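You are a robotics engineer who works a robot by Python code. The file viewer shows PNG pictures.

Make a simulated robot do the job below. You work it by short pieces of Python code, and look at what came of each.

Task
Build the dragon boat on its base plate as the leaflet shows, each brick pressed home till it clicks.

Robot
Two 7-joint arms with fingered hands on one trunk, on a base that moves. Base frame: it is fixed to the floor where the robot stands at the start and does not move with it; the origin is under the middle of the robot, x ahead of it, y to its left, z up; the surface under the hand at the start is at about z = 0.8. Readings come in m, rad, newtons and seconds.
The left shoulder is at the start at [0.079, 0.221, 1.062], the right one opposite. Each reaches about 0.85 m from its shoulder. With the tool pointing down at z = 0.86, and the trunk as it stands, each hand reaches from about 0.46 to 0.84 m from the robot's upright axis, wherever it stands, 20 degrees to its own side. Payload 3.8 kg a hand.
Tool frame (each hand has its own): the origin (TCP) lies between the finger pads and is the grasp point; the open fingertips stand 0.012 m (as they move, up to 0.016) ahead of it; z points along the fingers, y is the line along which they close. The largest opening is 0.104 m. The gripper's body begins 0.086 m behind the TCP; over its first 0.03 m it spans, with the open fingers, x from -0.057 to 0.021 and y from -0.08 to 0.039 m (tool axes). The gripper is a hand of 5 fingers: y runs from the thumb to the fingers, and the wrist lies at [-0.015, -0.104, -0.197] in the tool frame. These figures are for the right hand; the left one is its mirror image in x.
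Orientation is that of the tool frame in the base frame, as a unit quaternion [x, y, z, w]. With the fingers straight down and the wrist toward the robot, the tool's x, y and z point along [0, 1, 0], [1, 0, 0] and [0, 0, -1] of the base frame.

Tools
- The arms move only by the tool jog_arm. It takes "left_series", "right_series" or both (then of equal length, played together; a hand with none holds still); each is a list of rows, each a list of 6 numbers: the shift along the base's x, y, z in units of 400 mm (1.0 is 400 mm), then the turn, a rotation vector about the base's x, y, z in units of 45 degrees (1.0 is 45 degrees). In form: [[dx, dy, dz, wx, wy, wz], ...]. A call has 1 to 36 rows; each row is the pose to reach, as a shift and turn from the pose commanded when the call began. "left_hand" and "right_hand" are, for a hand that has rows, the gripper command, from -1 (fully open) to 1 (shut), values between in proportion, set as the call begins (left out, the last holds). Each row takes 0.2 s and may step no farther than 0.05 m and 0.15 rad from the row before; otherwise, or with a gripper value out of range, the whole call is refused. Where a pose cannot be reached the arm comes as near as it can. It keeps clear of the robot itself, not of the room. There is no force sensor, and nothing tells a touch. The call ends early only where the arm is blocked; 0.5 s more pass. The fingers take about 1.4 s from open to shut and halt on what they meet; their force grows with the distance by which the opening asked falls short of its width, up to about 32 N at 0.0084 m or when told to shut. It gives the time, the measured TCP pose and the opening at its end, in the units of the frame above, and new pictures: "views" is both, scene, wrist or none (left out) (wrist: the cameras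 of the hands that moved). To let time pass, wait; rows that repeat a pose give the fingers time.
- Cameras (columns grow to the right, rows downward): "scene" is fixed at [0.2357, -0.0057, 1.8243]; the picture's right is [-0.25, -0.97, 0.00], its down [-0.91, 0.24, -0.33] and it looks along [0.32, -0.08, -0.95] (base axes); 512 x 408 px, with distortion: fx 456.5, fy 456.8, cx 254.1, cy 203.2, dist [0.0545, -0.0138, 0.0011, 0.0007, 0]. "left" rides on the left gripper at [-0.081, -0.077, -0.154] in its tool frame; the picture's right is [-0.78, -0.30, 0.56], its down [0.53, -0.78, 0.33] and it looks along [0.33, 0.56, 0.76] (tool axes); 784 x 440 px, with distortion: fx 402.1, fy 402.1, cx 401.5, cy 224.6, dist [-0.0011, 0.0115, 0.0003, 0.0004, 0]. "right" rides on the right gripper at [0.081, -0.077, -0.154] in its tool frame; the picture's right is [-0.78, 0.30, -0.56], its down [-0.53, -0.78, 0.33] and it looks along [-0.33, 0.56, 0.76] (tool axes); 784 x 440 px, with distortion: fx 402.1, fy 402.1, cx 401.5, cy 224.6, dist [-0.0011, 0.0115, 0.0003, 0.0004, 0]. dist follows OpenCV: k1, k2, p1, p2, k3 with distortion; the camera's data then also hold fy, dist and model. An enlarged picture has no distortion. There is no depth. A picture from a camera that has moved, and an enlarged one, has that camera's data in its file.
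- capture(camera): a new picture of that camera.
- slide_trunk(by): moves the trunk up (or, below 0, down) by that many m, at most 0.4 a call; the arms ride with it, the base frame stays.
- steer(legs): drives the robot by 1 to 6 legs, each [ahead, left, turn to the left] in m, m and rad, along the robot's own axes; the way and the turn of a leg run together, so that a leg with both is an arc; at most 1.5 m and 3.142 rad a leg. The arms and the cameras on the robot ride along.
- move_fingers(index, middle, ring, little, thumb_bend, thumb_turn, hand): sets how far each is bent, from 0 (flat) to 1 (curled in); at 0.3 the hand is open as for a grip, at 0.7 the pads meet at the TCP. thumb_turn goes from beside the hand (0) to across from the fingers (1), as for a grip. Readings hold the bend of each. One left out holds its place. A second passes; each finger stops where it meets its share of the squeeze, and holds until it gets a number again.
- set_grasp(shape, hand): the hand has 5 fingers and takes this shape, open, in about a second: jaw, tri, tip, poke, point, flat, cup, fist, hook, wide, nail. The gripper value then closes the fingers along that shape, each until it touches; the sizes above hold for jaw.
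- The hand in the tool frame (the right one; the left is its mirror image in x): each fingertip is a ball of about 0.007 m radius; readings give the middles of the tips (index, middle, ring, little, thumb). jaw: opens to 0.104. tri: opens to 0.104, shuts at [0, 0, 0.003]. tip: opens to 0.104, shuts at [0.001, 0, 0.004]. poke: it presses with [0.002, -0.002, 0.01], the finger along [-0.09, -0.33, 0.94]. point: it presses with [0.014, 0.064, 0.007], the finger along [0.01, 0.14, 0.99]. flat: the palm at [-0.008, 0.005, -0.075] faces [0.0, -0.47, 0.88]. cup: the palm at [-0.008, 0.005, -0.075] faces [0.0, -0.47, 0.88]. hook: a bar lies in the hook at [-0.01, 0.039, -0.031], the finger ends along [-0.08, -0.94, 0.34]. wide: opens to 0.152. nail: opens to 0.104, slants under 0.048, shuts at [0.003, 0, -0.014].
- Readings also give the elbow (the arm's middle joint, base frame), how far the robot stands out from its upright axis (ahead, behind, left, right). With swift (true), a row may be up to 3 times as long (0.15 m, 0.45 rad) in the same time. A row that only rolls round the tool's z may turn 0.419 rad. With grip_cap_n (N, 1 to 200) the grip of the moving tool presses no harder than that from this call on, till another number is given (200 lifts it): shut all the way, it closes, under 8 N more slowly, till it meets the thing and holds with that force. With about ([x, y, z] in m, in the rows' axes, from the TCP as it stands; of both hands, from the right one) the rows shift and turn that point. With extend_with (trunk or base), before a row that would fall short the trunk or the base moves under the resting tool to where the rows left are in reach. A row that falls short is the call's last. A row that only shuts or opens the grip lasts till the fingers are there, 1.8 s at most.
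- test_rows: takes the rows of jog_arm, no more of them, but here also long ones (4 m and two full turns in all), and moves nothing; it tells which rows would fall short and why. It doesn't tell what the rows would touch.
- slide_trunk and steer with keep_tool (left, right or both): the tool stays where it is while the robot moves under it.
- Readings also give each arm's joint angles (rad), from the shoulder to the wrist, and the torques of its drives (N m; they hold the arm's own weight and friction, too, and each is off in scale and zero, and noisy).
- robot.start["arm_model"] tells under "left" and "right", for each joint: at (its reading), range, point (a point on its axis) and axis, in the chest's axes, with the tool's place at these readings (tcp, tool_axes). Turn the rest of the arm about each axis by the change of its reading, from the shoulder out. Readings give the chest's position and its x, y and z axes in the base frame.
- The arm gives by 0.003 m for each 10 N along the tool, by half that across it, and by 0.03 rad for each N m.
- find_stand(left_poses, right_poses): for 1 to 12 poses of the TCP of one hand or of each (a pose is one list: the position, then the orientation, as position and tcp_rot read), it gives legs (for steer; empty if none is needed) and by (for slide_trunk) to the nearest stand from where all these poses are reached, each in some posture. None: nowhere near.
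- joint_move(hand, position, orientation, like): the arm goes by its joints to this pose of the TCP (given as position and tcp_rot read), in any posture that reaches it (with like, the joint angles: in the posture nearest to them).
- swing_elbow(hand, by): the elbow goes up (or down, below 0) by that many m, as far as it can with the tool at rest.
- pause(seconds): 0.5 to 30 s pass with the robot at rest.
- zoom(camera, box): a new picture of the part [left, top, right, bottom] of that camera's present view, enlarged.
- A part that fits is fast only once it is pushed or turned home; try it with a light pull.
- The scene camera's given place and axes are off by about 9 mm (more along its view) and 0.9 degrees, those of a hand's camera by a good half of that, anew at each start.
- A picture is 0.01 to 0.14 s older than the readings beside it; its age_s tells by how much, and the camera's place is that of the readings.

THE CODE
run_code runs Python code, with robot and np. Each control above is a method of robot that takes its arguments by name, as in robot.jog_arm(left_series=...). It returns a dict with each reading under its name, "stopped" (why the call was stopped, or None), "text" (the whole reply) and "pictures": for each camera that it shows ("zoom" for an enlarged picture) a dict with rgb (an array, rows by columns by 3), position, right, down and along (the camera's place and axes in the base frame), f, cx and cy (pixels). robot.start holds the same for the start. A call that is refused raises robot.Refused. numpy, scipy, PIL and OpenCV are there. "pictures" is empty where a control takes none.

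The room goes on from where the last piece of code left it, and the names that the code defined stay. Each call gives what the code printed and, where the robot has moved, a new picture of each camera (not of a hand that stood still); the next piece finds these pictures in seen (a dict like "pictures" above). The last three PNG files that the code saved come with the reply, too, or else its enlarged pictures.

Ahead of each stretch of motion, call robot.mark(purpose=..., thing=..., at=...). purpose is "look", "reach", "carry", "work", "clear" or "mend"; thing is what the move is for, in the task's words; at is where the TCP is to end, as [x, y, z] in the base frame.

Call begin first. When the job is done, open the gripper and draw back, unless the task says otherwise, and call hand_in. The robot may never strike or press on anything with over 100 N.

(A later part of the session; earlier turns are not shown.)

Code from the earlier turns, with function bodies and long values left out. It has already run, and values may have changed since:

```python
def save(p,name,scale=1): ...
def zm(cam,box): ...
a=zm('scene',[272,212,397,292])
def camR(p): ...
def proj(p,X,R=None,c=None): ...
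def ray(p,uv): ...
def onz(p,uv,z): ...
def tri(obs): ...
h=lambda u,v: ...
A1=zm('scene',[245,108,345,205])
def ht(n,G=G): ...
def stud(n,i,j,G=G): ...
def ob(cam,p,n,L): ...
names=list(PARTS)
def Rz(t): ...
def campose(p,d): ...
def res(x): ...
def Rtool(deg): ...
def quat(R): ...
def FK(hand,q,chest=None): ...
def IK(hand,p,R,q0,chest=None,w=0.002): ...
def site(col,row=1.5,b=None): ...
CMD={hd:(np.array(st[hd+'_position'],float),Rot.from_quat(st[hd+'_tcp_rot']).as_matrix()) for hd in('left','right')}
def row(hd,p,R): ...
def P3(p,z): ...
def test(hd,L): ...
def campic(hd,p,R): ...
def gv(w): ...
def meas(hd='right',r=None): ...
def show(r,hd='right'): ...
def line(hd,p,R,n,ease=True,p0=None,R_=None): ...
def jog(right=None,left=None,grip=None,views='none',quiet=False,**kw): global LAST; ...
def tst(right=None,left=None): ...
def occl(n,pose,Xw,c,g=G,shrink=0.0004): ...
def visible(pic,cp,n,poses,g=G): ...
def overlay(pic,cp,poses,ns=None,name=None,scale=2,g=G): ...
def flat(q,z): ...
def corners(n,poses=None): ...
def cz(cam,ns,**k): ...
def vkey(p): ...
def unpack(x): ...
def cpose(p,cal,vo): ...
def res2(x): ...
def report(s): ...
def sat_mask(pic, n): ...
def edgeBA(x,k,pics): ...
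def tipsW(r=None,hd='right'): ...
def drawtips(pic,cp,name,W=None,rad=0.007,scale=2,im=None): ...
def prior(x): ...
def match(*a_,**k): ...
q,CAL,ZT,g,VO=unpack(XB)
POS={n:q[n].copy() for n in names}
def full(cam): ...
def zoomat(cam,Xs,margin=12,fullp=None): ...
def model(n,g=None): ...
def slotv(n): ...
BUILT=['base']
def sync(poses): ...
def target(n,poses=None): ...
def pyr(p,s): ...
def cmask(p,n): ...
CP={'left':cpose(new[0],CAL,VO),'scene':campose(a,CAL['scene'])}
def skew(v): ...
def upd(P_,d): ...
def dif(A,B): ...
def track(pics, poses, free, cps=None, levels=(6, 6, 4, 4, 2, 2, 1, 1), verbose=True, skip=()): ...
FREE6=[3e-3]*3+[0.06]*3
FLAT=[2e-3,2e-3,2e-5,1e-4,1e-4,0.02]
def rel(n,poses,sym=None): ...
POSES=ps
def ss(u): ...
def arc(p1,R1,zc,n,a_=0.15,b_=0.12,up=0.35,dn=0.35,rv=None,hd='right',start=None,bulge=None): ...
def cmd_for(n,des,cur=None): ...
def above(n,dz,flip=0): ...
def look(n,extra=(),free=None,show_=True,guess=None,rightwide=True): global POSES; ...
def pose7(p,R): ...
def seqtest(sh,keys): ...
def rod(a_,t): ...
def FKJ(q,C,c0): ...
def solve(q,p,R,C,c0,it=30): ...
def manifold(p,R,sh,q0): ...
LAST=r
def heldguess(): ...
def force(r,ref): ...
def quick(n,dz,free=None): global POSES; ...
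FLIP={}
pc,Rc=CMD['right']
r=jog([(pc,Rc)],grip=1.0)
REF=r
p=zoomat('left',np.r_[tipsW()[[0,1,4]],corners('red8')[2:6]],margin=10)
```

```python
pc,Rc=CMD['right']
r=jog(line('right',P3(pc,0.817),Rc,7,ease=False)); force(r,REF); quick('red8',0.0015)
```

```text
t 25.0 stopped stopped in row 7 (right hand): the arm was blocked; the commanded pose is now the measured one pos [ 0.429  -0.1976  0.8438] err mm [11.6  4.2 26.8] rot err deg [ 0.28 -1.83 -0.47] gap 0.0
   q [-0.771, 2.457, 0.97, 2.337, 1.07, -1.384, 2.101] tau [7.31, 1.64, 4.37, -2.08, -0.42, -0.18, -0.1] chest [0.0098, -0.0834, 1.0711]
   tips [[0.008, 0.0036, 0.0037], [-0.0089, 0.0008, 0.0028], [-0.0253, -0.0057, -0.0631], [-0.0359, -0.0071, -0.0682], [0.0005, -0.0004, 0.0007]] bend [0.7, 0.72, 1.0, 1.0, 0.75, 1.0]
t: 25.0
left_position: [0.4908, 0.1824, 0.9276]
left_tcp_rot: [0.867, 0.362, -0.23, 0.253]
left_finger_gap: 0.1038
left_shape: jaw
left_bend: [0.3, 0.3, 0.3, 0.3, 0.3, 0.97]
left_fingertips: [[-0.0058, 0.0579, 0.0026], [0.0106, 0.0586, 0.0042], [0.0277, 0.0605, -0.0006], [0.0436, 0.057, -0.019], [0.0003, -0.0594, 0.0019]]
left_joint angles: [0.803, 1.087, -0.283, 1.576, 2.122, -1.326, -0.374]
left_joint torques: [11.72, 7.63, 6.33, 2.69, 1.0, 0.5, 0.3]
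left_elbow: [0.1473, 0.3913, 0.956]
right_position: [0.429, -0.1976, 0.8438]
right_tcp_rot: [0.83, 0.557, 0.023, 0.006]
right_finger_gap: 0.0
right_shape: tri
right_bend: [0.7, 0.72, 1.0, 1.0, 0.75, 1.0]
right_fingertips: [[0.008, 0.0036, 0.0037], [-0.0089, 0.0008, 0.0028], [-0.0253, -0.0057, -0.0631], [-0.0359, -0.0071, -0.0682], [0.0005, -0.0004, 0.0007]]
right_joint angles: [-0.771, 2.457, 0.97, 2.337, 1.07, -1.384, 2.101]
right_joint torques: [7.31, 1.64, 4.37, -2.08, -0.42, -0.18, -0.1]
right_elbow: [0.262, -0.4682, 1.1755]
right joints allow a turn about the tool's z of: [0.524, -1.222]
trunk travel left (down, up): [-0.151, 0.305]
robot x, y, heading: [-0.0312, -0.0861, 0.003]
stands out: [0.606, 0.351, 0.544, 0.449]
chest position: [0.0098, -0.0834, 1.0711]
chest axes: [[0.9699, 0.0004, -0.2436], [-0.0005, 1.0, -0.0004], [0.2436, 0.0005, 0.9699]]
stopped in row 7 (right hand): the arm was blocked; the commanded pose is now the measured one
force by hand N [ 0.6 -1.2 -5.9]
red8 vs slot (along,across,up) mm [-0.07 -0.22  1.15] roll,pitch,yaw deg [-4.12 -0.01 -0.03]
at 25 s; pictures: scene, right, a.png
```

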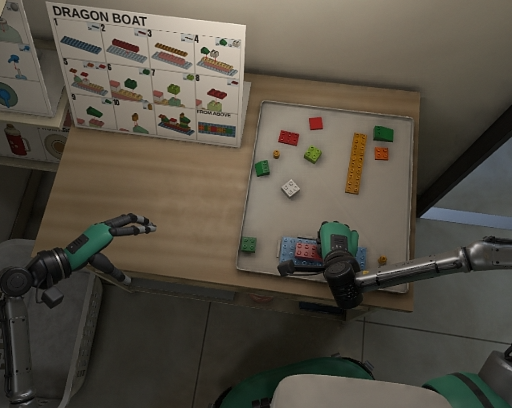

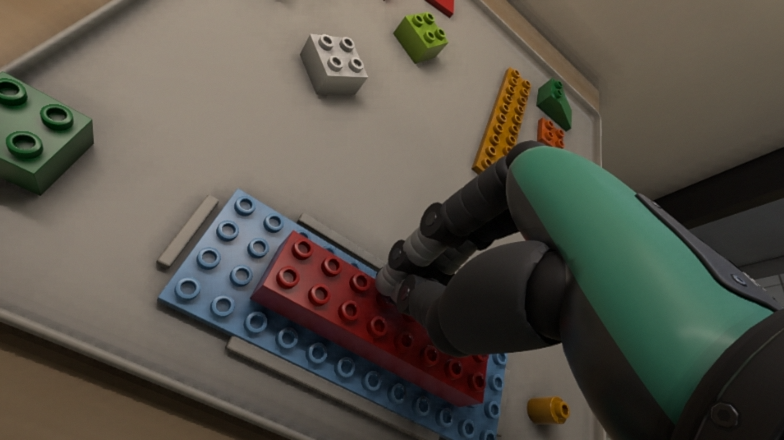

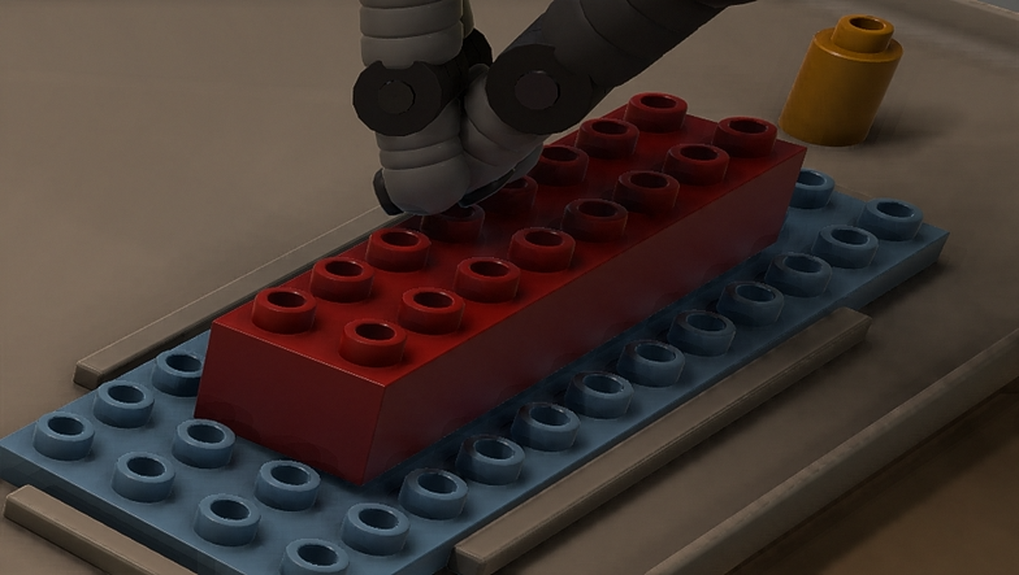

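```python
CMD['right']=meas()
def bl(al,ac,z):
    R,t=POSES['base']; return P3(t+R@[al,ac,0],z)
YB=np.degrees(np.arctan2(POSES['base'][0][1,0],POSES['base'][0][0,0]))+90; print(YB)
pc,Rc=CMD['right']; RB=Rtool(YB)
ph=bl(0,-0.011,0.853)
L=[(pc+[0,0,0.006],Rc),(P3((pc+ph)/2,0.855),RB),(ph,RB)]
r=jog(L+[(ph-[0,0,0.003],RB)]); REF=r
r=jog(line('right',bl(0,-0.013,0.830),RB,5,ease=False)); force(r,REF); quick('red8',0.0005)
```

```text
-22.215292751795033
t 26.2 stopped None pos [ 0.4063 -0.1956  0.8486] err mm [-0.5 -0.4 -1.4] rot err deg [-0.22 -0.29 -0.12] gap 0.0
   q [-0.752, 2.473, 0.991, 2.375, 1.145, -1.417, 2.112] tau [8.75, 1.12, 6.28, -2.48, -0.92, -0.14, -0.11] chest [0.0094, -0.0824, 1.072]
   tips [[0.0082, 0.0071, 0.0038], [-0.0081, 0.0066, 0.0035], [-0.0255, -0.0068, -0.0547], [-0.0355, -0.0076, -0.0621], [-0.0008, -0.0082, 0.0036]] bend [0.69, 0.7, 0.95, 0.96, 0.7, 1.0]
t 27.7 stopped None pos [ 0.4076 -0.1954  0.8439] err mm [ 2.7 -0.9 13.9] rot err deg [ 0.16 -1.68 -0.37] gap 0.0
   q [-0.766, 2.482, 0.974, 2.377, 1.096, -1.414, 2.145] tau [-1.33, 4.27, -2.86, 3.42, 4.52, 1.7, -0.33] chest [0.0069, -0.0837, 1.0721]
   tips [[0.0083, 0.0032, 0.0035], [-0.0084, 0.0047, 0.003], [-0.0255, -0.0068, -0.0547], [-0.0355, -0.0076, -0.0621], [-0.0008, -0.0082, 0.0036]] bend [0.71, 0.71, 0.95, 0.96, 0.7, 1.0]
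force by hand N [-11.7   0.2 -26.9]
red8 vs slot (along,across,up) mm [-0.8  -0.26  4.65] roll,pitch,yaw deg [ 5.8  -1.29 -1.3 ]
at 28 s; pictures: scene, right, a.png
```

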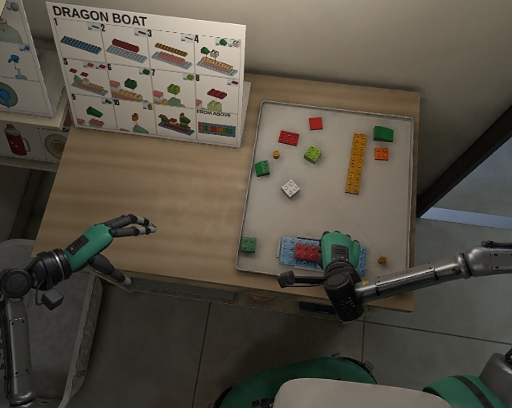

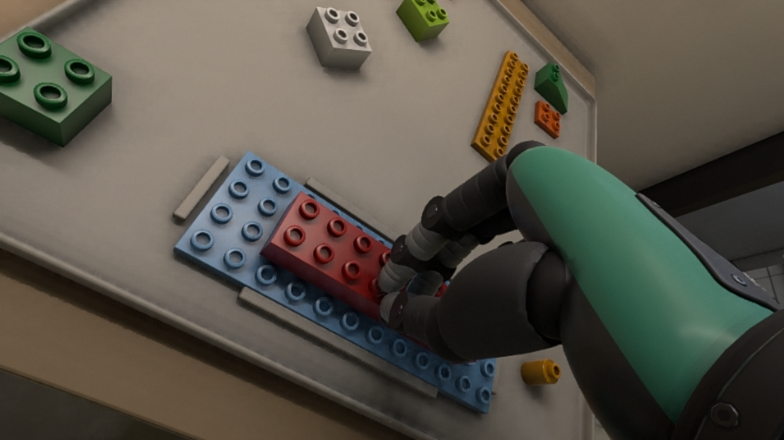

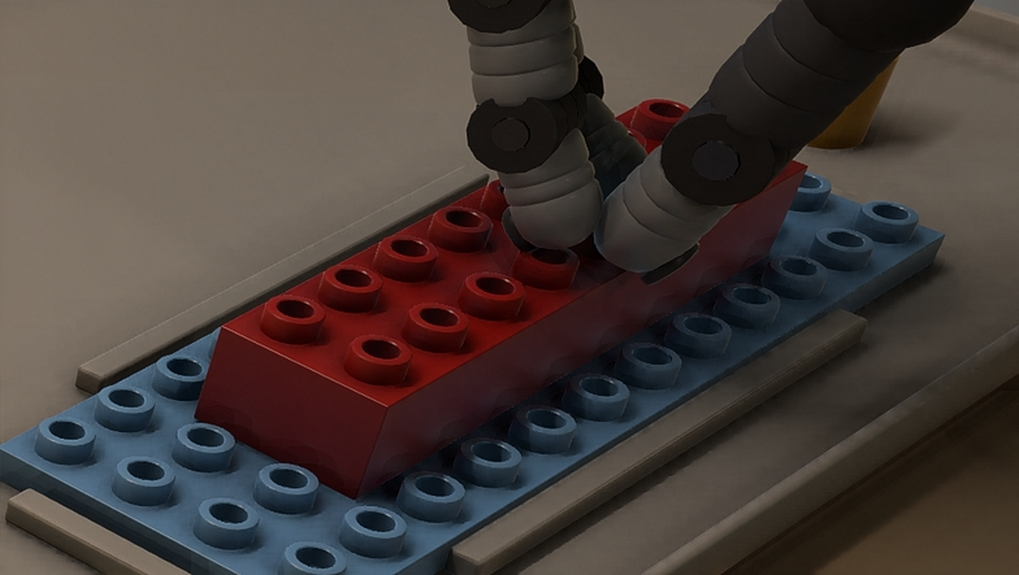

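```python
POSES['red8']=above('red8',0.0)
ps,cp=track(LP,POSES,{'red8':[1e-3]*3+[0.02]*3,'base':FLAT}); rel('red8',ps)
overlay(LP[0],cp['right'],ps,name='a.png',scale=1.5); overlay(LP[1],cp['left'],ps,name='b.png',scale=1.5)
```

```text
inliers {'r:base': '581/621', 'r:red8': '248/287', 'r:yel': '25/30', 'r:rB': '52/59', 'l:base': '1107/1159', 'l:red8': '661/726', 'l:rB': '18/20', 'l:green': '16/16', 'l:yel': '561/625', 'l:slope2': '115/117', 'l:white': '135/135', 'l:orange': '133/151', 'l:tile': '66/66', 'l:lime': '144/155', 'l:red3': '192/206', 'l:slope3': '96/116', 'l:rA': '45/46'}
   left moved mm [-0.47 -0.2  -0.07] deg [ 0.01 -0.03  0.03] sd [0.16 0.12 0.15] [0.01 0.01 0.01]
   right moved mm [ 1.48  0.43 -0.09] deg [ 0.   -0.1  -0.03] sd [0.21 0.22 0.17] [0.05 0.05 0.03]
   red8 moved mm [ 0.61 -0.27  0.3 ] deg [-0.6  -1.48 -0.51] sd [0.07 0.13 0.06] [0.05 0.1  0.04]
   base moved mm [ 0.58 -0.29  0.  ] deg [-0.   -0.   -0.51] sd [0.06 0.09 0.02] [0.01 0.01 0.02]
red8 vs slot (along,across,up) mm [-0.02  0.01  0.3 ] roll,pitch,yaw deg [ 1.6 -0.   0. ]
at 28 s; pictures: a.png, b.png
```

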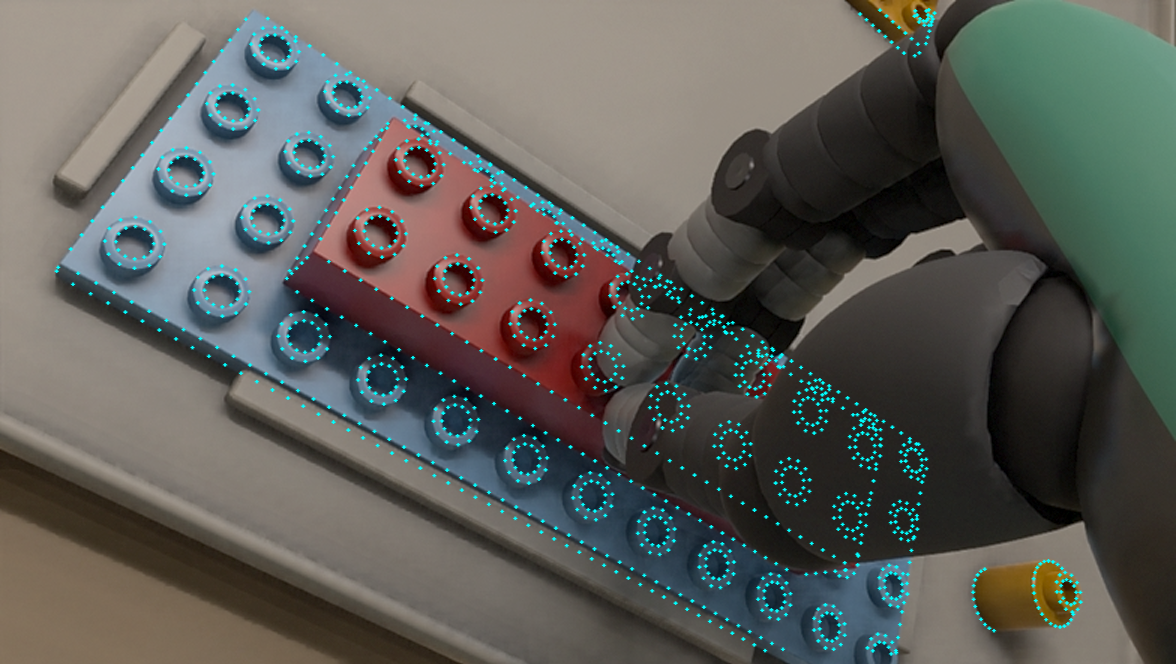

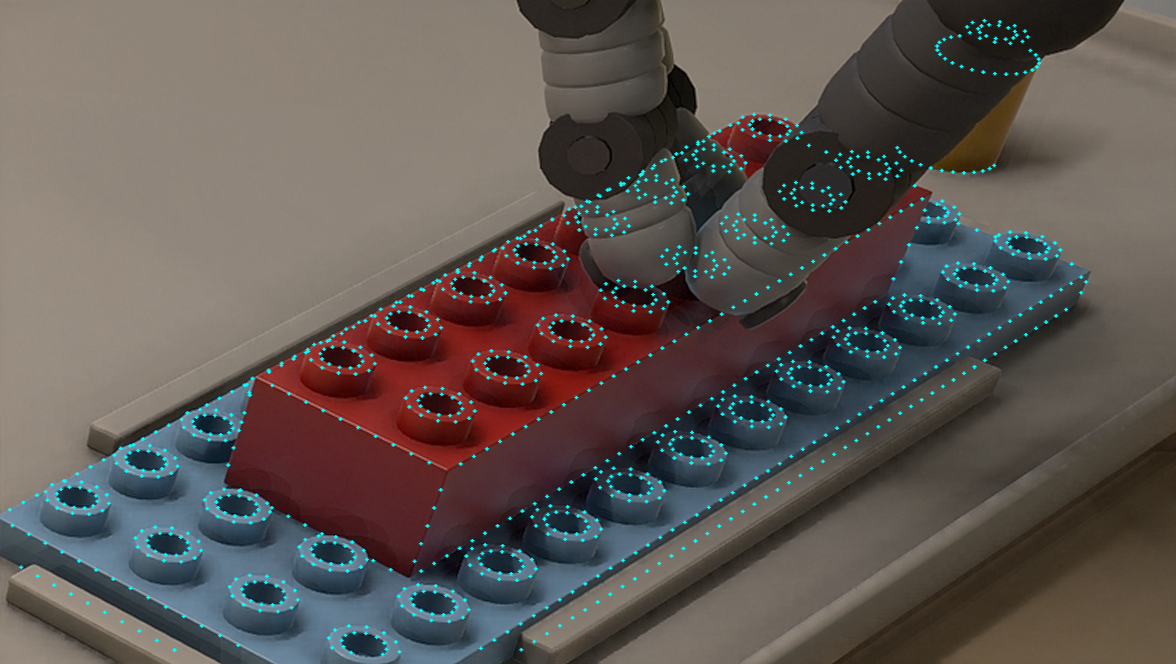

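```python
POSES=ps; CP.update(left=cp['left'])
def quick(n,dz,free=None,ov=False,sig=None,guess=None):
    global POSES
    C_=corners(n,{n:guess or above(n,dz)}); fr=full('right'); fl=full('left')
    pics=[zoomat('right',C_,margin=35,fullp=fr),zoomat('left',C_,margin=12,fullp=fl),zoomat('left',corners('base'),margin=5,fullp=fl)]
    loose=[m for m in names if m not in BUILT and m!=n and m not in('rB','green')]
    if loose: pics.append(zoomat('left',np.concatenate([corners(m) for m in loose]),margin=5,fullp=fl))
    POSES[n]=guess or above(n,dz,FLIP.get(n,0))
    ps,cp=track(pics,POSES,{'base':FLAT},verbose=False,skip=(n,),levels=(6,4,2,1))
    if guess is None: ps[n]=(target(n,ps)[0]@Rz(np.radians(FLIP.get(n,0))),target(n,ps)[1]+[0,0,dz])
    ps,cp=track(pics,ps,free or {n:sig or [1.5e-3]*3+[0.03]*3,'base':FLAT},cps=cp,verbose=False)
    POSES=ps; CP['left']=cp['left']; CP['right']=cp['right']; globals()['LP']=pics
    overlay(pics[1],cp['left'],ps,ns=[n],name='a.png',scale=1.3)
    if ov: overlay(pics[0],cp['right'],ps,ns=[n],name='b.png',scale=1.3)
    R,t=ps['base']; print('base',t,np.degrees(np.arctan2(R[1,0],R[0,0])).round(2))
    ps2=dict(ps); ps2[n]=(ps[n][0]@Rz(-np.radians(FLIP.get(n,0))),ps[n][1])
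    return rel(n,ps2)
r=jog(line('right',bl(0,-0.004,0.828),RB,3,ease=False)); force(r,REF); quick('red8',0.0)
```

```text
t 28.8 stopped None pos [ 0.4107 -0.1967  0.8429] err mm [-2.7  0.9 14.9] rot err deg [ 0.07 -1.33  0.04] gap 0.0
   q [-0.768, 2.477, 0.965, 2.358, 1.098, -1.396, 2.119] tau [-0.21, 2.38, -3.85, -0.68, 2.56, 0.88, -0.24] chest [0.005, -0.0829, 1.0733]
   tips [[0.0067, 0.0008, 0.0002], [-0.009, 0.0028, 0.0009], [-0.0255, -0.0068, -0.0547], [-0.0355, -0.0076, -0.0621], [-0.0013, -0.0091, 0.0039]] bend [0.72, 0.72, 0.95, 0.96, 0.7, 1.0]
force by hand N [  0.3  -2.3 -30.5]
base [ 0.4172 -0.1992  0.8053] -112.24
red8 vs slot (along,across,up) mm [0.03 0.01 0.28] roll,pitch,yaw deg [ 1.6  -0.02 -0.02]
at 29 s; pictures: scene, right, a.png
```

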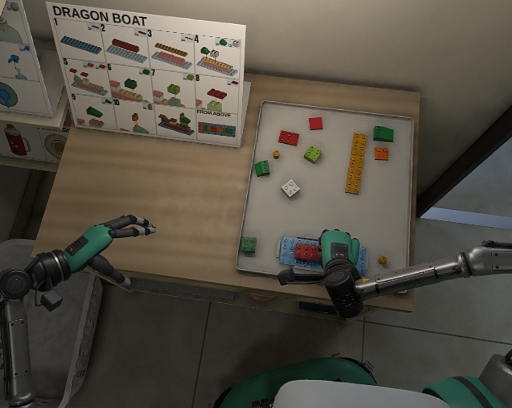

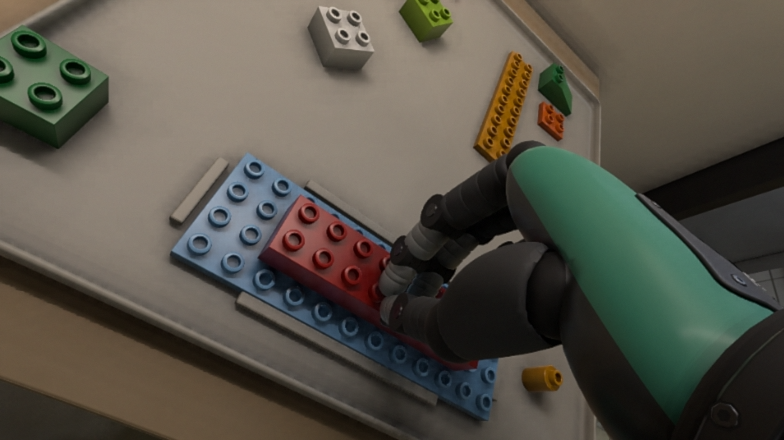

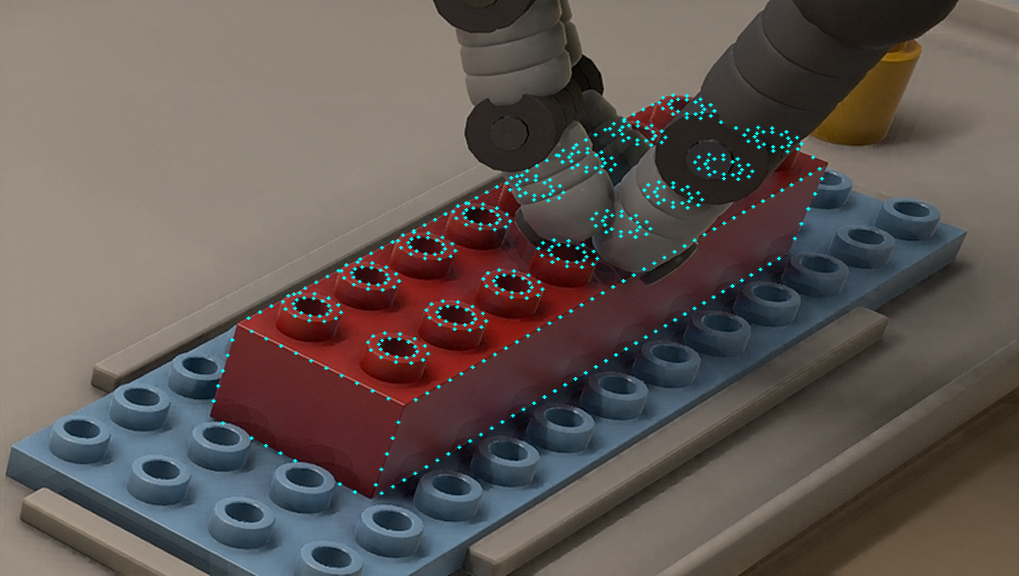

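```python
pc,Rc=CMD['right']
L=[(bl(0,-0.007,0.838),RB),(bl(0,-0.007,0.850),RB),(bl(0,-0.002,0.852),RB),(bl(0,0,0.849),RB)]
L+=line('right',bl(0,0.003,0.829),RB,4,ease=False,p0=L[-1][0],R_=RB)
r=jog(L); force(r,REF); quick('red8',0.0)
```

```text
t 30.9 stopped None pos [ 0.4198 -0.203   0.8403] err mm [-0.2 -2.6 11.3] rot err deg [-0.25 -1.27 -0.21] gap 0.0017
   q [-0.778, 2.466, 0.963, 2.339, 1.089, -1.393, 2.096] tau [1.24, 3.67, -1.53, 0.52, 2.44, 1.05, -0.12] chest [0.0059, -0.0832, 1.0728]
   tips [[0.0086, 0.0034, 0.0026], [-0.0092, 0.0037, 0.0019], [-0.0255, -0.0068, -0.0547], [-0.0355, -0.0076, -0.0621], [-0.0004, -0.0097, 0.0039]] bend [0.71, 0.71, 0.95, 0.96, 0.69, 1.0]
force by hand N [ -3.7   0.1 -23.3]
base [ 0.4135 -0.1977  0.8053] -112.09
red8 vs slot (along,across,up) mm [-0.33 -0.06 -0.8 ] roll,pitch,yaw deg [1.86 0.75 0.27]
at 31 s; pictures: scene, right, a.png
```

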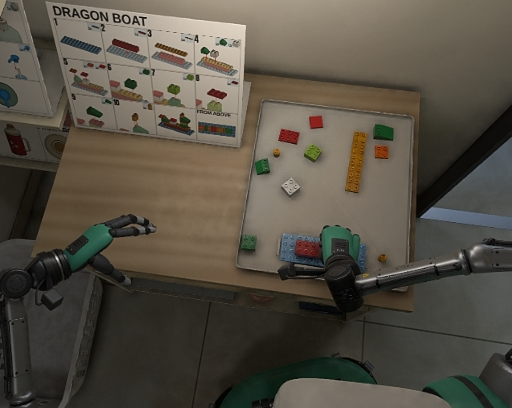

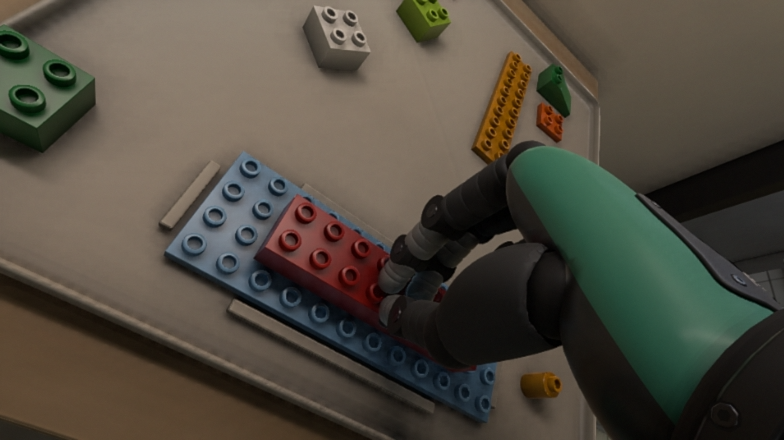

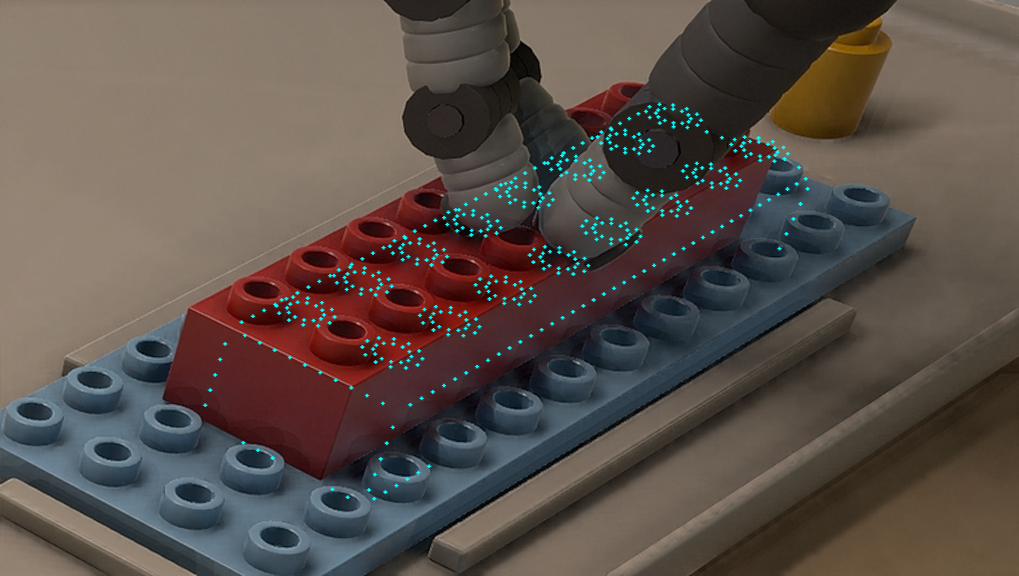

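```python
fs=full('scene')
pa=zm('scene',[272,212,397,292]); pb=zm('scene',[245,108,345,205]); pa['cam']=pb['cam']='scene'
for old,nw,nm in((a,pa,'a.png'),(A1,pb,'b.png')):
    im=np.stack([old['rgb'].mean(-1),nw['rgb'].mean(-1),nw['rgb'].mean(-1)],-1); save(np.clip(im*1.6,0,255).astype(np.uint8),nm,2)
save(LP[2],'c.png',1.8)
```

```text
at 31 s; pictures: a.png, b.png, c.png
```

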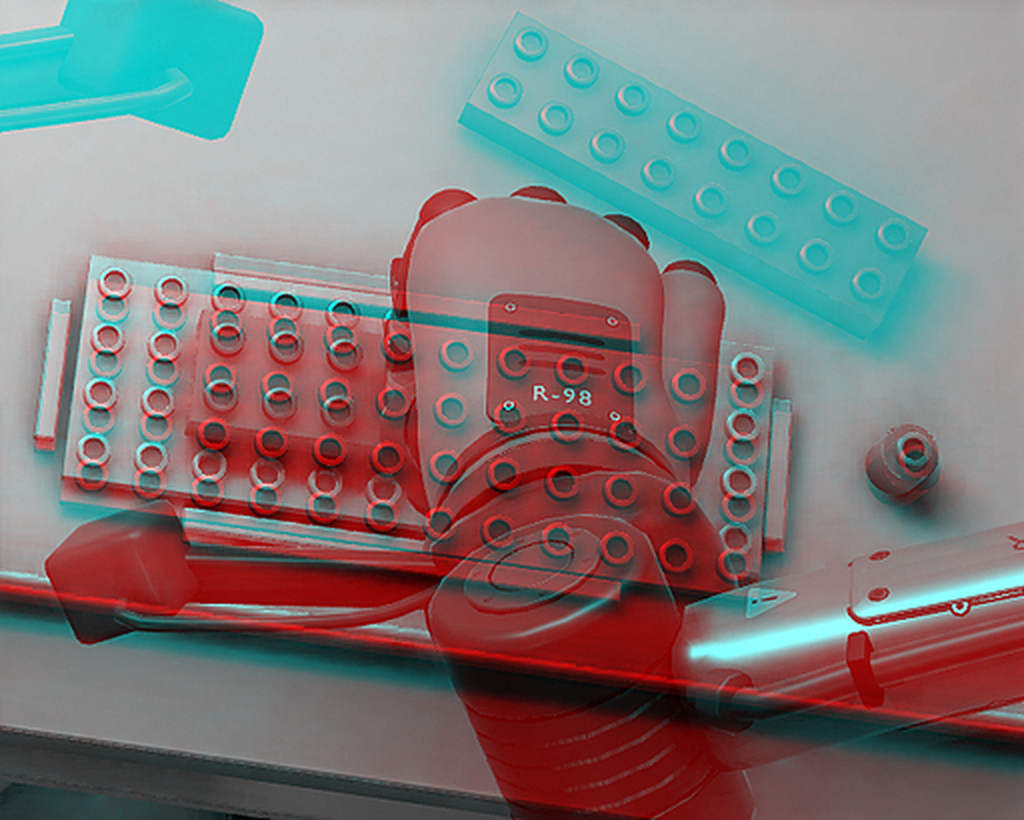

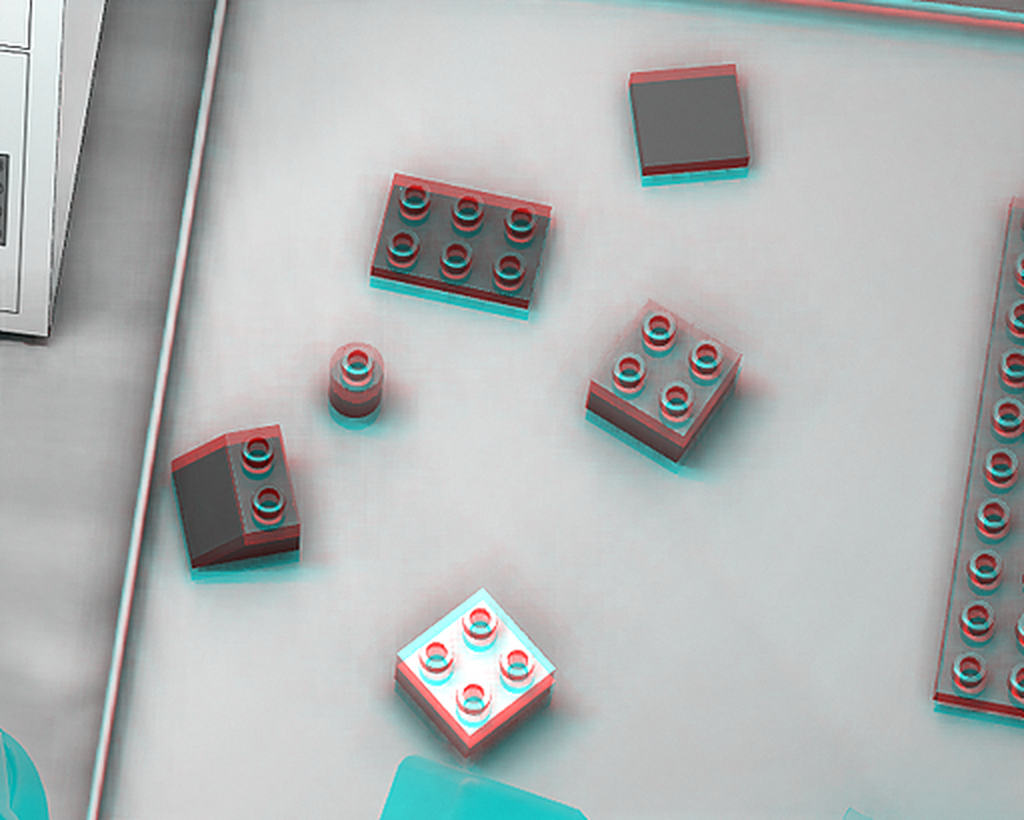

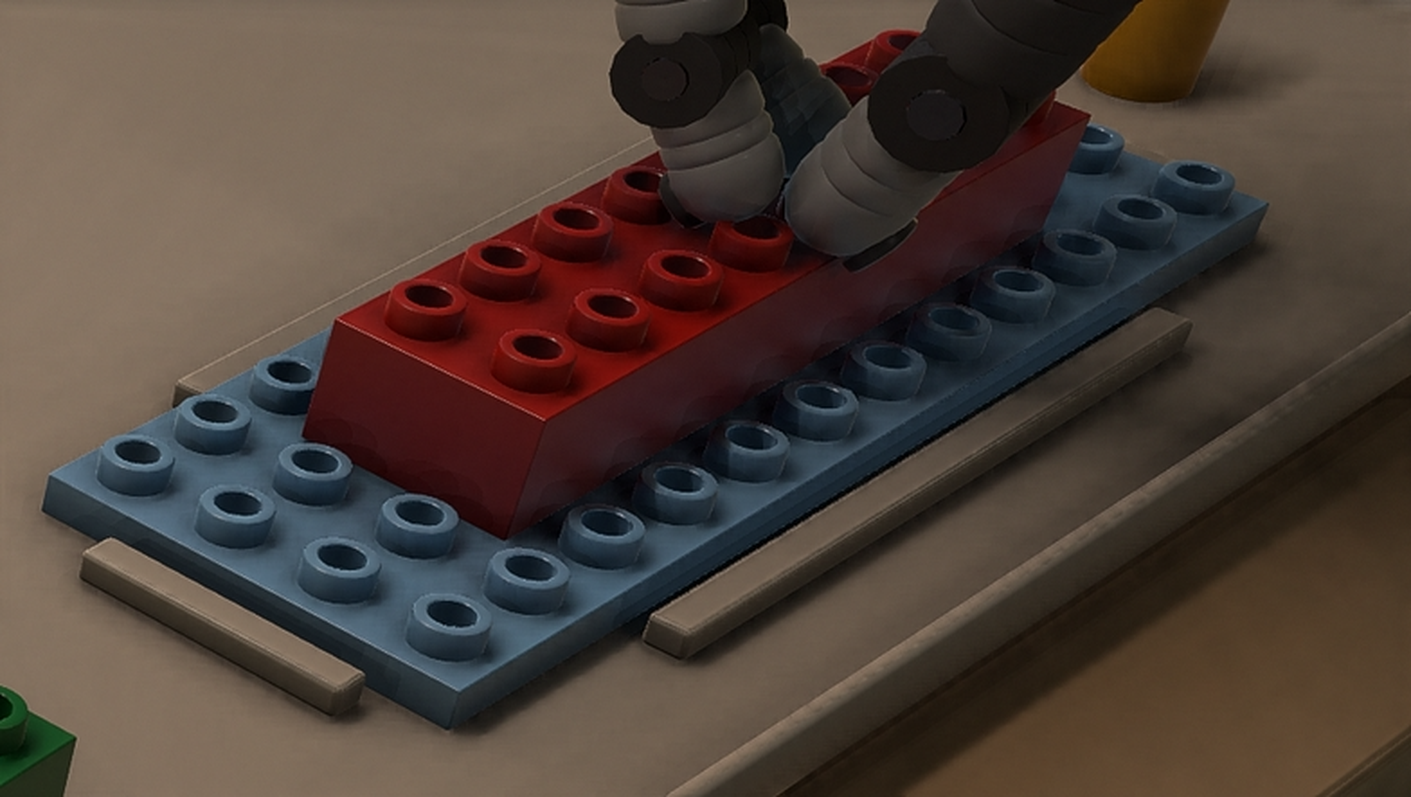

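```python
dv=np.array([np.cos(np.radians(-17)),np.sin(np.radians(-17)),0])
for n in names:
    if n not in('base','red8'): POSES[n]=flat(POS[n],ZT); POSES[n]=(POSES[n][0],POSES[n][1]+0.0033*dv)
POSES['base']=flat([0.4172,-0.1992,np.radians(-112.2)],ZT); POSES['base']=(POSES['base'][0],POSES['base'][1]+0.0068*dv); POSES['red8']=above('red8',0.0003)
def survey(extra_free={},skip=(),right=False,verbose=True,levels=(6,6,4,4,2,2,1,1)):
    global POSES
    fs=full('scene'); fl=full('left'); pics=[]
    for bx in([272,212,397,292],[245,108,345,205],[320,112,420,205],[215,215,300,283]):
        p=zm('scene',bx); p['cam']='scene'; pics.append(p)
    loose=[m for m in names if m not in BUILT and m not in extra_free]
    pics.append(zoomat('left',np.concatenate([corners(m) for m in BUILT+list(extra_free)]),margin=5,fullp=fl))
    for grp in(['white','slope2','lime','tile','red3','rA'],['yel','slope3','orange'],['green'],['rB']):
        grp=[m for m in grp if m in loose]
        if grp: pics.append(zoomat('left',np.concatenate([corners(m) for m in grp]),margin=8,fullp=fl))
    if right:
        p=zm('right',[100,100,560,440]); p['cam']='right'; pics.append(p)
    fr={m:FLAT for m in loose+['base'] if m not in skip}; fr.update(extra_free)
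    for m in('rA','rB'):
        if m in loose and m in fr: fr[m]=FLAT[:5]+[1e-4]
    ps,cp=track(pics,POSES,fr,skip=skip,verbose=verbose,levels=levels); POSES=ps; CP['left']=cp['left']; return pics,cp
CP['left']=campose(full('left'),CAL['left'])
pics,cp=survey({'red8':[1.5e-3]*3+[0.03]*3},right=True); rel('red8',POSES)
overlay(pics[4],cp['left'],POSES,name='a.png',scale=1.5); overlay(pics[1],cp['scene'],POSES,name='b.png',scale=2)
```

```text
inliers {'s:base': '855/1038', 's:red8': '244/256', 's:rB': '63/64', 's:yel': '839/922', 's:slope2': '112/127', 's:white': '143/152', 's:tile': '91/101', 's:lime': '250/261', 's:red3': '203/213', 's:rA': '60/64', 's:orange': '159/162', 's:slope3': '137/145', 's:green': '128/156', 'l:base': '825/872', 'l:red8': '431/496', 'l:green': '174/183', 'l:rB': '48/56', 'l:yel': '962/1007', 'l:slope2': '107/117', 'l:white': '132/134', 'l:orange': '174/182', 'l:tile': '66/66', 'l:lime': '288/302', 'l:red3': '196/207', 'l:slope3': '105/122', 'l:rA': '45/46', 'r:base': '647/702', 'r:red8': '265/307', 'r:yel': '260/289', 'r:orange': '128/148', 'r:green': '20/20', 'r:slope3': '18/19', 'r:rB': '50/59'}
   left moved mm [-0.09 -1.17  0.79] deg [ 0.13 -0.16 -0.02] sd [0.17 0.16 0.13] [0.01 0.01 0.01]
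   right moved mm [-0.39  0.65  0.83] deg [-0.06  0.01 -0.04] sd [0.2  0.19 0.13] [0.04 0.04 0.02]
   scene moved mm [ 0.    0.03 -0.02] deg [0. 0. 0.] sd [0.1 0.1 0.1] [0.01 0.01 0.01]
   yel moved mm [0.18 0.07 0.01] deg [ 0.    0.   -0.07] sd [0.15 0.15 0.02] [0.01 0.01 0.03]
   slope2 moved mm [ 0.48 -0.    0.01] deg [ 0.    0.   -0.07] sd [0.16 0.15 0.02] [0.01 0.01 0.24]
   white moved mm [0.38 0.14 0.  ] deg [-0.   -0.    0.06] sd [0.15 0.15 0.02] [0.01 0.01 0.24]
   orange moved mm [ 0.08  0.08 -0.  ] deg [-0.    0.   -0.01] sd [0.17 0.17 0.02] [0.01 0.01 0.26]
   tile moved mm [ 0.27 -0.14 -0.  ] deg [ 0.   -0.    0.06] sd [0.17 0.17 0.02] [0.01 0.01 0.34]
   green moved mm [ 0.57  0.27 -0.01] deg [-0.    0.    0.12] sd [0.14 0.14 0.02] [0.01 0.01 0.14]
   lime moved mm [ 0.33  0.04 -0.  ] deg [-0.   -0.   -0.14] sd [0.16 0.15 0.02] [0.01 0.01 0.17]
   red3 moved mm [ 0.41 -0.09  0.  ] deg [ 0.   -0.   -0.01] sd [0.17 0.16 0.02] [0.01 0.01 0.22]
   slope3 moved mm [ 0.07  0.02 -0.  ] deg [-0.    0.   -0.06] sd [0.17 0.17 0.02] [0.01 0.01 0.21]
   rA moved mm [ 0.44  0.03 -0.  ] deg [-0. -0.  0.] sd [0.18 0.18 0.02] [0.01 0.01 0.01]
   rB moved mm [ 0.3   0.61 -0.  ] deg [-0. -0. -0.] sd [0.16 0.18 0.02] [0.01 0.01 0.01]
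   base moved mm [0.22 0.05 0.  ] deg [-0.    0.   -0.09] sd [0.14 0.14 0.02] [0.01 0.01 0.02]
   red8 moved mm [0.18 0.1  0.01] deg [-0.55 -1.27 -0.16] sd [0.14 0.15 0.06] [0.06 0.1  0.04]
red8 vs slot (along,across,up) mm [-0.03 -0.06  0.31] roll,pitch,yaw deg [ 1.38 -0.03 -0.07]
at 31 s; pictures: a.png, b.png
```

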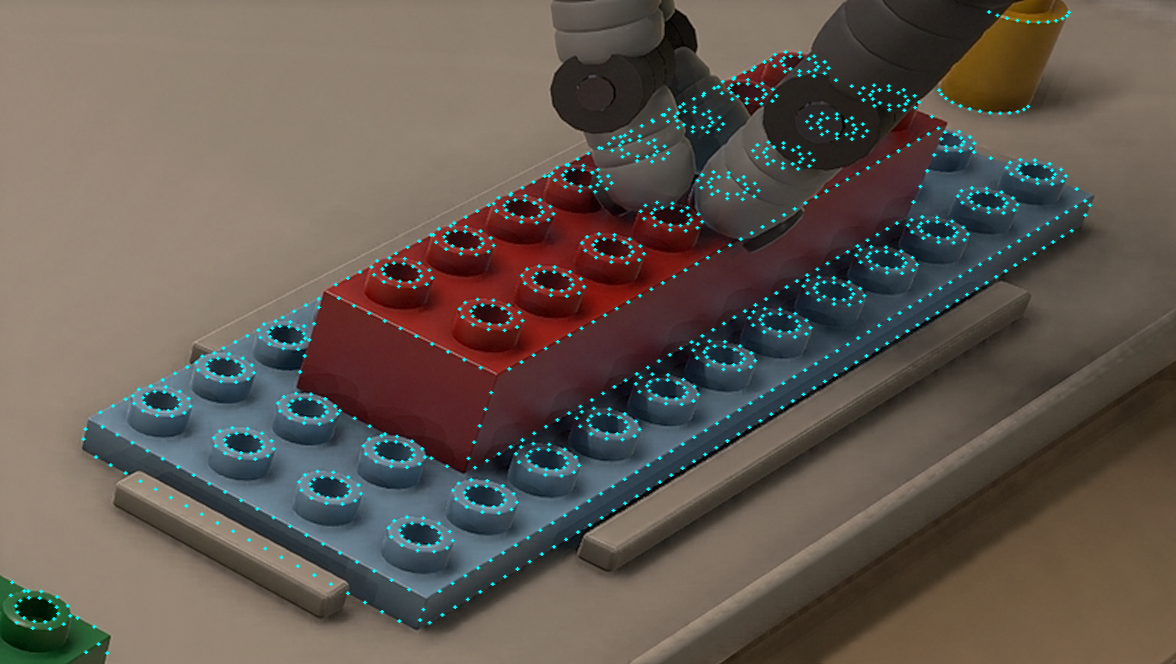

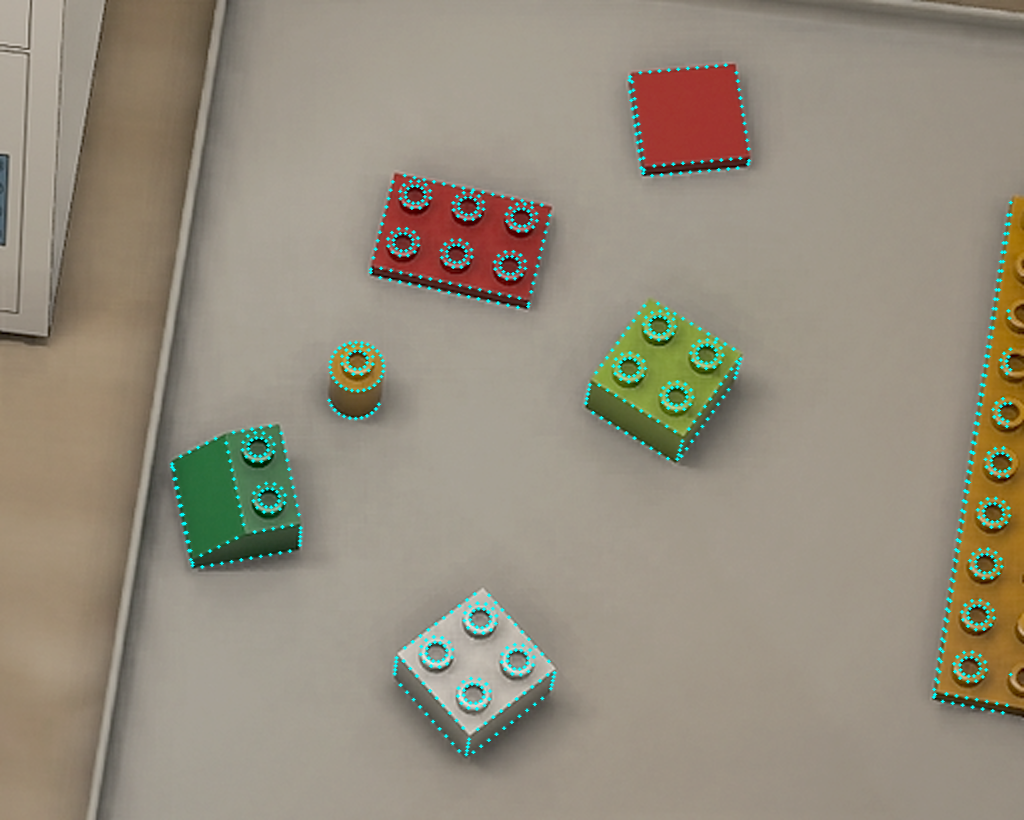

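```python
pc,Rc=CMD['right']
r=jog(line('right',pc+[0.002,-0.0008,-0.010],Rc,3,ease=False)); force(r,REF); quick('red8',0.0)
```

```text
t 32.0 stopped None pos [ 0.4204 -0.2006  0.8401] err mm [-1.6  0.6 21.1] rot err deg [-0.19 -1.37 -0.21] gap 0.0025
   q [-0.784, 2.47, 0.958, 2.328, 1.08, -1.386, 2.098] tau [-4.27, 3.89, -6.68, 1.4, 4.12, 1.84, -0.26] chest [0.0037, -0.0825, 1.0726]
   tips [[0.0077, 0.0027, 0.002], [-0.0089, 0.0031, 0.0003], [-0.0239, -0.0066, -0.0613], [-0.0374, -0.007, -0.066], [0.0, -0.0115, 0.0033]] bend [0.72, 0.72, 0.99, 1.0, 0.69, 1.0]
force by hand N [ -2.7   0.  -40.1]
base [ 0.424  -0.201   0.8053] -112.33
red8 vs slot (along,across,up) mm [ 0.03 -0.05 -0.04] roll,pitch,yaw deg [ 0.16 -0.01  0.  ]
at 32 s; pictures: scene, a.png
```

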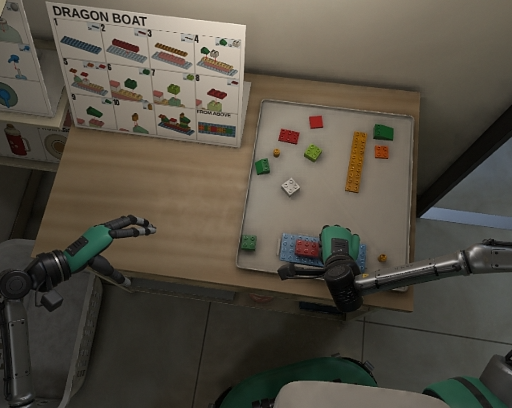

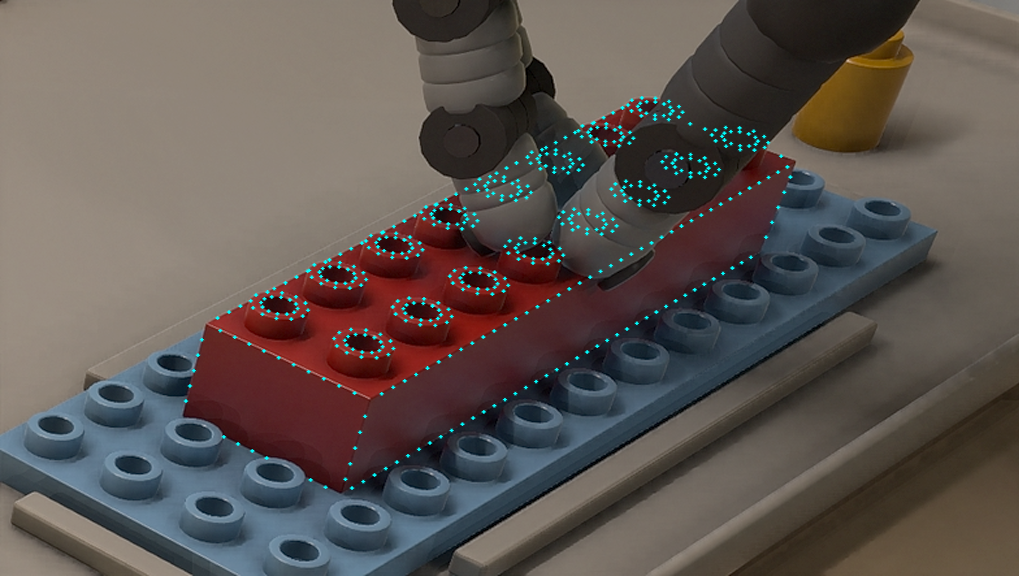

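```python
BUILT.append('red8'); sync(POSES)
def yawof(n): R=POSES[n][0]; return np.degrees(np.arctan2(R[1,0],R[0,0]))
C0=np.array(LAST['chest axes']).T; c00=np.array([0.0094,-0.0835,1.072])
qa=solve(np.array(LAST['right_joint angles']),bl(0,0,0.90),RB,C0,c00)[0]; print(qa)
Ry=Rtool(yawof('yel')+90); py=P3(POSES['yel'][1],0.89)
o=manifold(py,Ry,np.zeros(3),[1.2,0.6,-0.4,1.0,1.2,-1.6,-1.1]); ok=[v for v in o if v[2].min()>0.1]
for v in ok[::5]:
    tr=np.array([FKJ(qa+(v[0]-qa)*u,C0,c00)[0] for u in np.linspace(0,1,11)]); ln=tr[0]+(tr[-1]-tr[0])*np.linspace(0,1,11)[:,None]
    print(v[0].round(2),v[1].round(2),'dev',np.linalg.norm(tr-ln,axis=1).max().round(3),'zmin',tr[:,2].min().round(3),'mid',tr[5].round(2))
```

```text
[-0.6601  2.4175  1.0549  2.3171  1.2857 -1.4238  1.95  ]
[ 2.28 -0.15  2.39  1.1  -1.72 -1.39 -1.9 ] [ 0.32 -0.28  1.18] dev 0.925 zmin 0.668 mid [-0.1  -0.91  1.13]
[ 2.21  0.75 -2.23  1.1   2.59 -1.03 -1.13] [ 0.27 -0.49  1.14] dev 0.252 zmin 0.816 mid [ 0.43 -0.48  0.85]
[ 2.07  0.81 -1.96  1.1   2.37 -1.1  -1.03] [ 0.26 -0.5   1.11] dev 0.266 zmin 0.828 mid [ 0.44 -0.51  0.87]
[ 1.92  0.84 -1.68  1.1   2.16 -1.17 -0.96] [ 0.26 -0.5   1.08] dev 0.277 zmin 0.839 mid [ 0.44 -0.53  0.89]
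[ 1.75  0.83 -1.39  1.1   1.97 -1.26 -0.91] [ 0.27 -0.5   1.06] dev 0.286 zmin 0.848 mid [ 0.45 -0.55  0.91]
[ 1.59  0.8  -1.09  1.1   1.78 -1.36 -0.88] [ 0.27 -0.49  1.03] dev 0.3 zmin 0.855 mid [ 0.46 -0.56  0.93]
[ 1.45  0.72 -0.81  1.1   1.58 -1.47 -0.87] [ 0.27 -0.48  1.  ] dev 0.317 zmin 0.861 mid [ 0.46 -0.58  0.95]
[ 1.34  0.62 -0.53  1.1   1.37 -1.59 -0.88] [ 0.28 -0.46  0.97] dev 0.338 zmin 0.863 mid [ 0.46 -0.6   0.96]
[ 1.26  0.45 -0.23  1.1   1.08 -1.74 -0.93] [ 0.29 -0.43  0.95] dev 0.372 zmin 0.861 mid [ 0.45 -0.63  0.98]
[ 1.25  0.3   0.    1.1   0.83 -1.85 -1.01] [ 0.3  -0.39  0.94] dev 0.406 zmin 0.856 mid [ 0.44 -0.66  1.  ]
[ 2.08 -0.29  1.97  1.1  -1.33 -1.61 -1.89] [ 0.33 -0.25  1.13] dev 0.844 zmin 0.717 mid [ 0.04 -0.92  1.15]
[ 2.21 -0.21  2.23  1.1  -1.57 -1.48 -1.91] [ 0.32 -0.27  1.16] dev 0.895 zmin 0.687 mid [-0.05 -0.92  1.14]
at 32 s; pictures: none, as the robot has not moved
```

```python
pc,Rc=CMD['right']; pm,_=meas()
robot.mark(purpose='clear',thing='red 2x8 brick',at=list(map(float,P3(pm,0.90))))
L=line('right',P3(pm,0.842),Rc,2,ease=False); L+=[(P3(pm,z_),Rc) for z_ in(0.855,0.878,0.90)]
r=jog(L)
py=P3(POSES['yel'][1],0.89)
robot.mark(purpose='reach',thing='yellow 2x10 plate',at=list(map(float,P3(py,0.82))))
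try:
    r=robot.joint_move(hand='right',position=list(map(float,py)),orientation=list(map(float,quat(Ry))),like=[1.59,0.8,-1.09,1.1,1.78,-1.36,-0.88]); LAST=r; CMD['right']=(py,Ry); show(r)
except robot.Refused as e: print('refused',e)
```

```text
t 33.5 stopped None pos [ 0.4188 -0.2005  0.8996] err mm [-1.6  0.1 -0.4] rot err deg [-0.06 -0.32 -0.12] gap 0.0009
   q [-0.67, 2.41, 1.068, 2.335, 1.274, -1.443, 1.965] tau [9.11, 0.94, 6.81, -3.17, -0.9, -0.17, -0.12] chest [0.0092, -0.084, 1.0735]
   tips [[0.0075, 0.0076, 0.0038], [-0.0087, 0.0075, 0.0047], [-0.0255, -0.0081, -0.0574], [-0.0362, -0.0087, -0.0614], [-0.0007, -0.0075, 0.0039]] bend [0.69, 0.7, 0.96, 0.97, 0.71, 1.0]
t 38.0 stopped None pos [ 0.6223 -0.3449  0.8893] err mm [ 1.5 -0.1 -0.7] rot err deg [ 0.14  0.09 -0.01] gap 0.0009
   q [1.585, 0.791, -1.077, 1.103, 1.768, -1.363, -0.874] tau [13.05, 2.33, 7.7, 1.9, 0.81, 0.45, -0.03] chest [0.0104, -0.0834, 1.0719]
   tips [[0.0075, 0.0076, 0.0038], [-0.0087, 0.0075, 0.0047], [-0.0248, -0.0068, -0.0546], [-0.0361, -0.008, -0.0614], [-0.0007, -0.0075, 0.0039]] bend [0.69, 0.7, 0.95, 0.96, 0.71, 1.0]
at 38 s; pictures: scene, right, left
```

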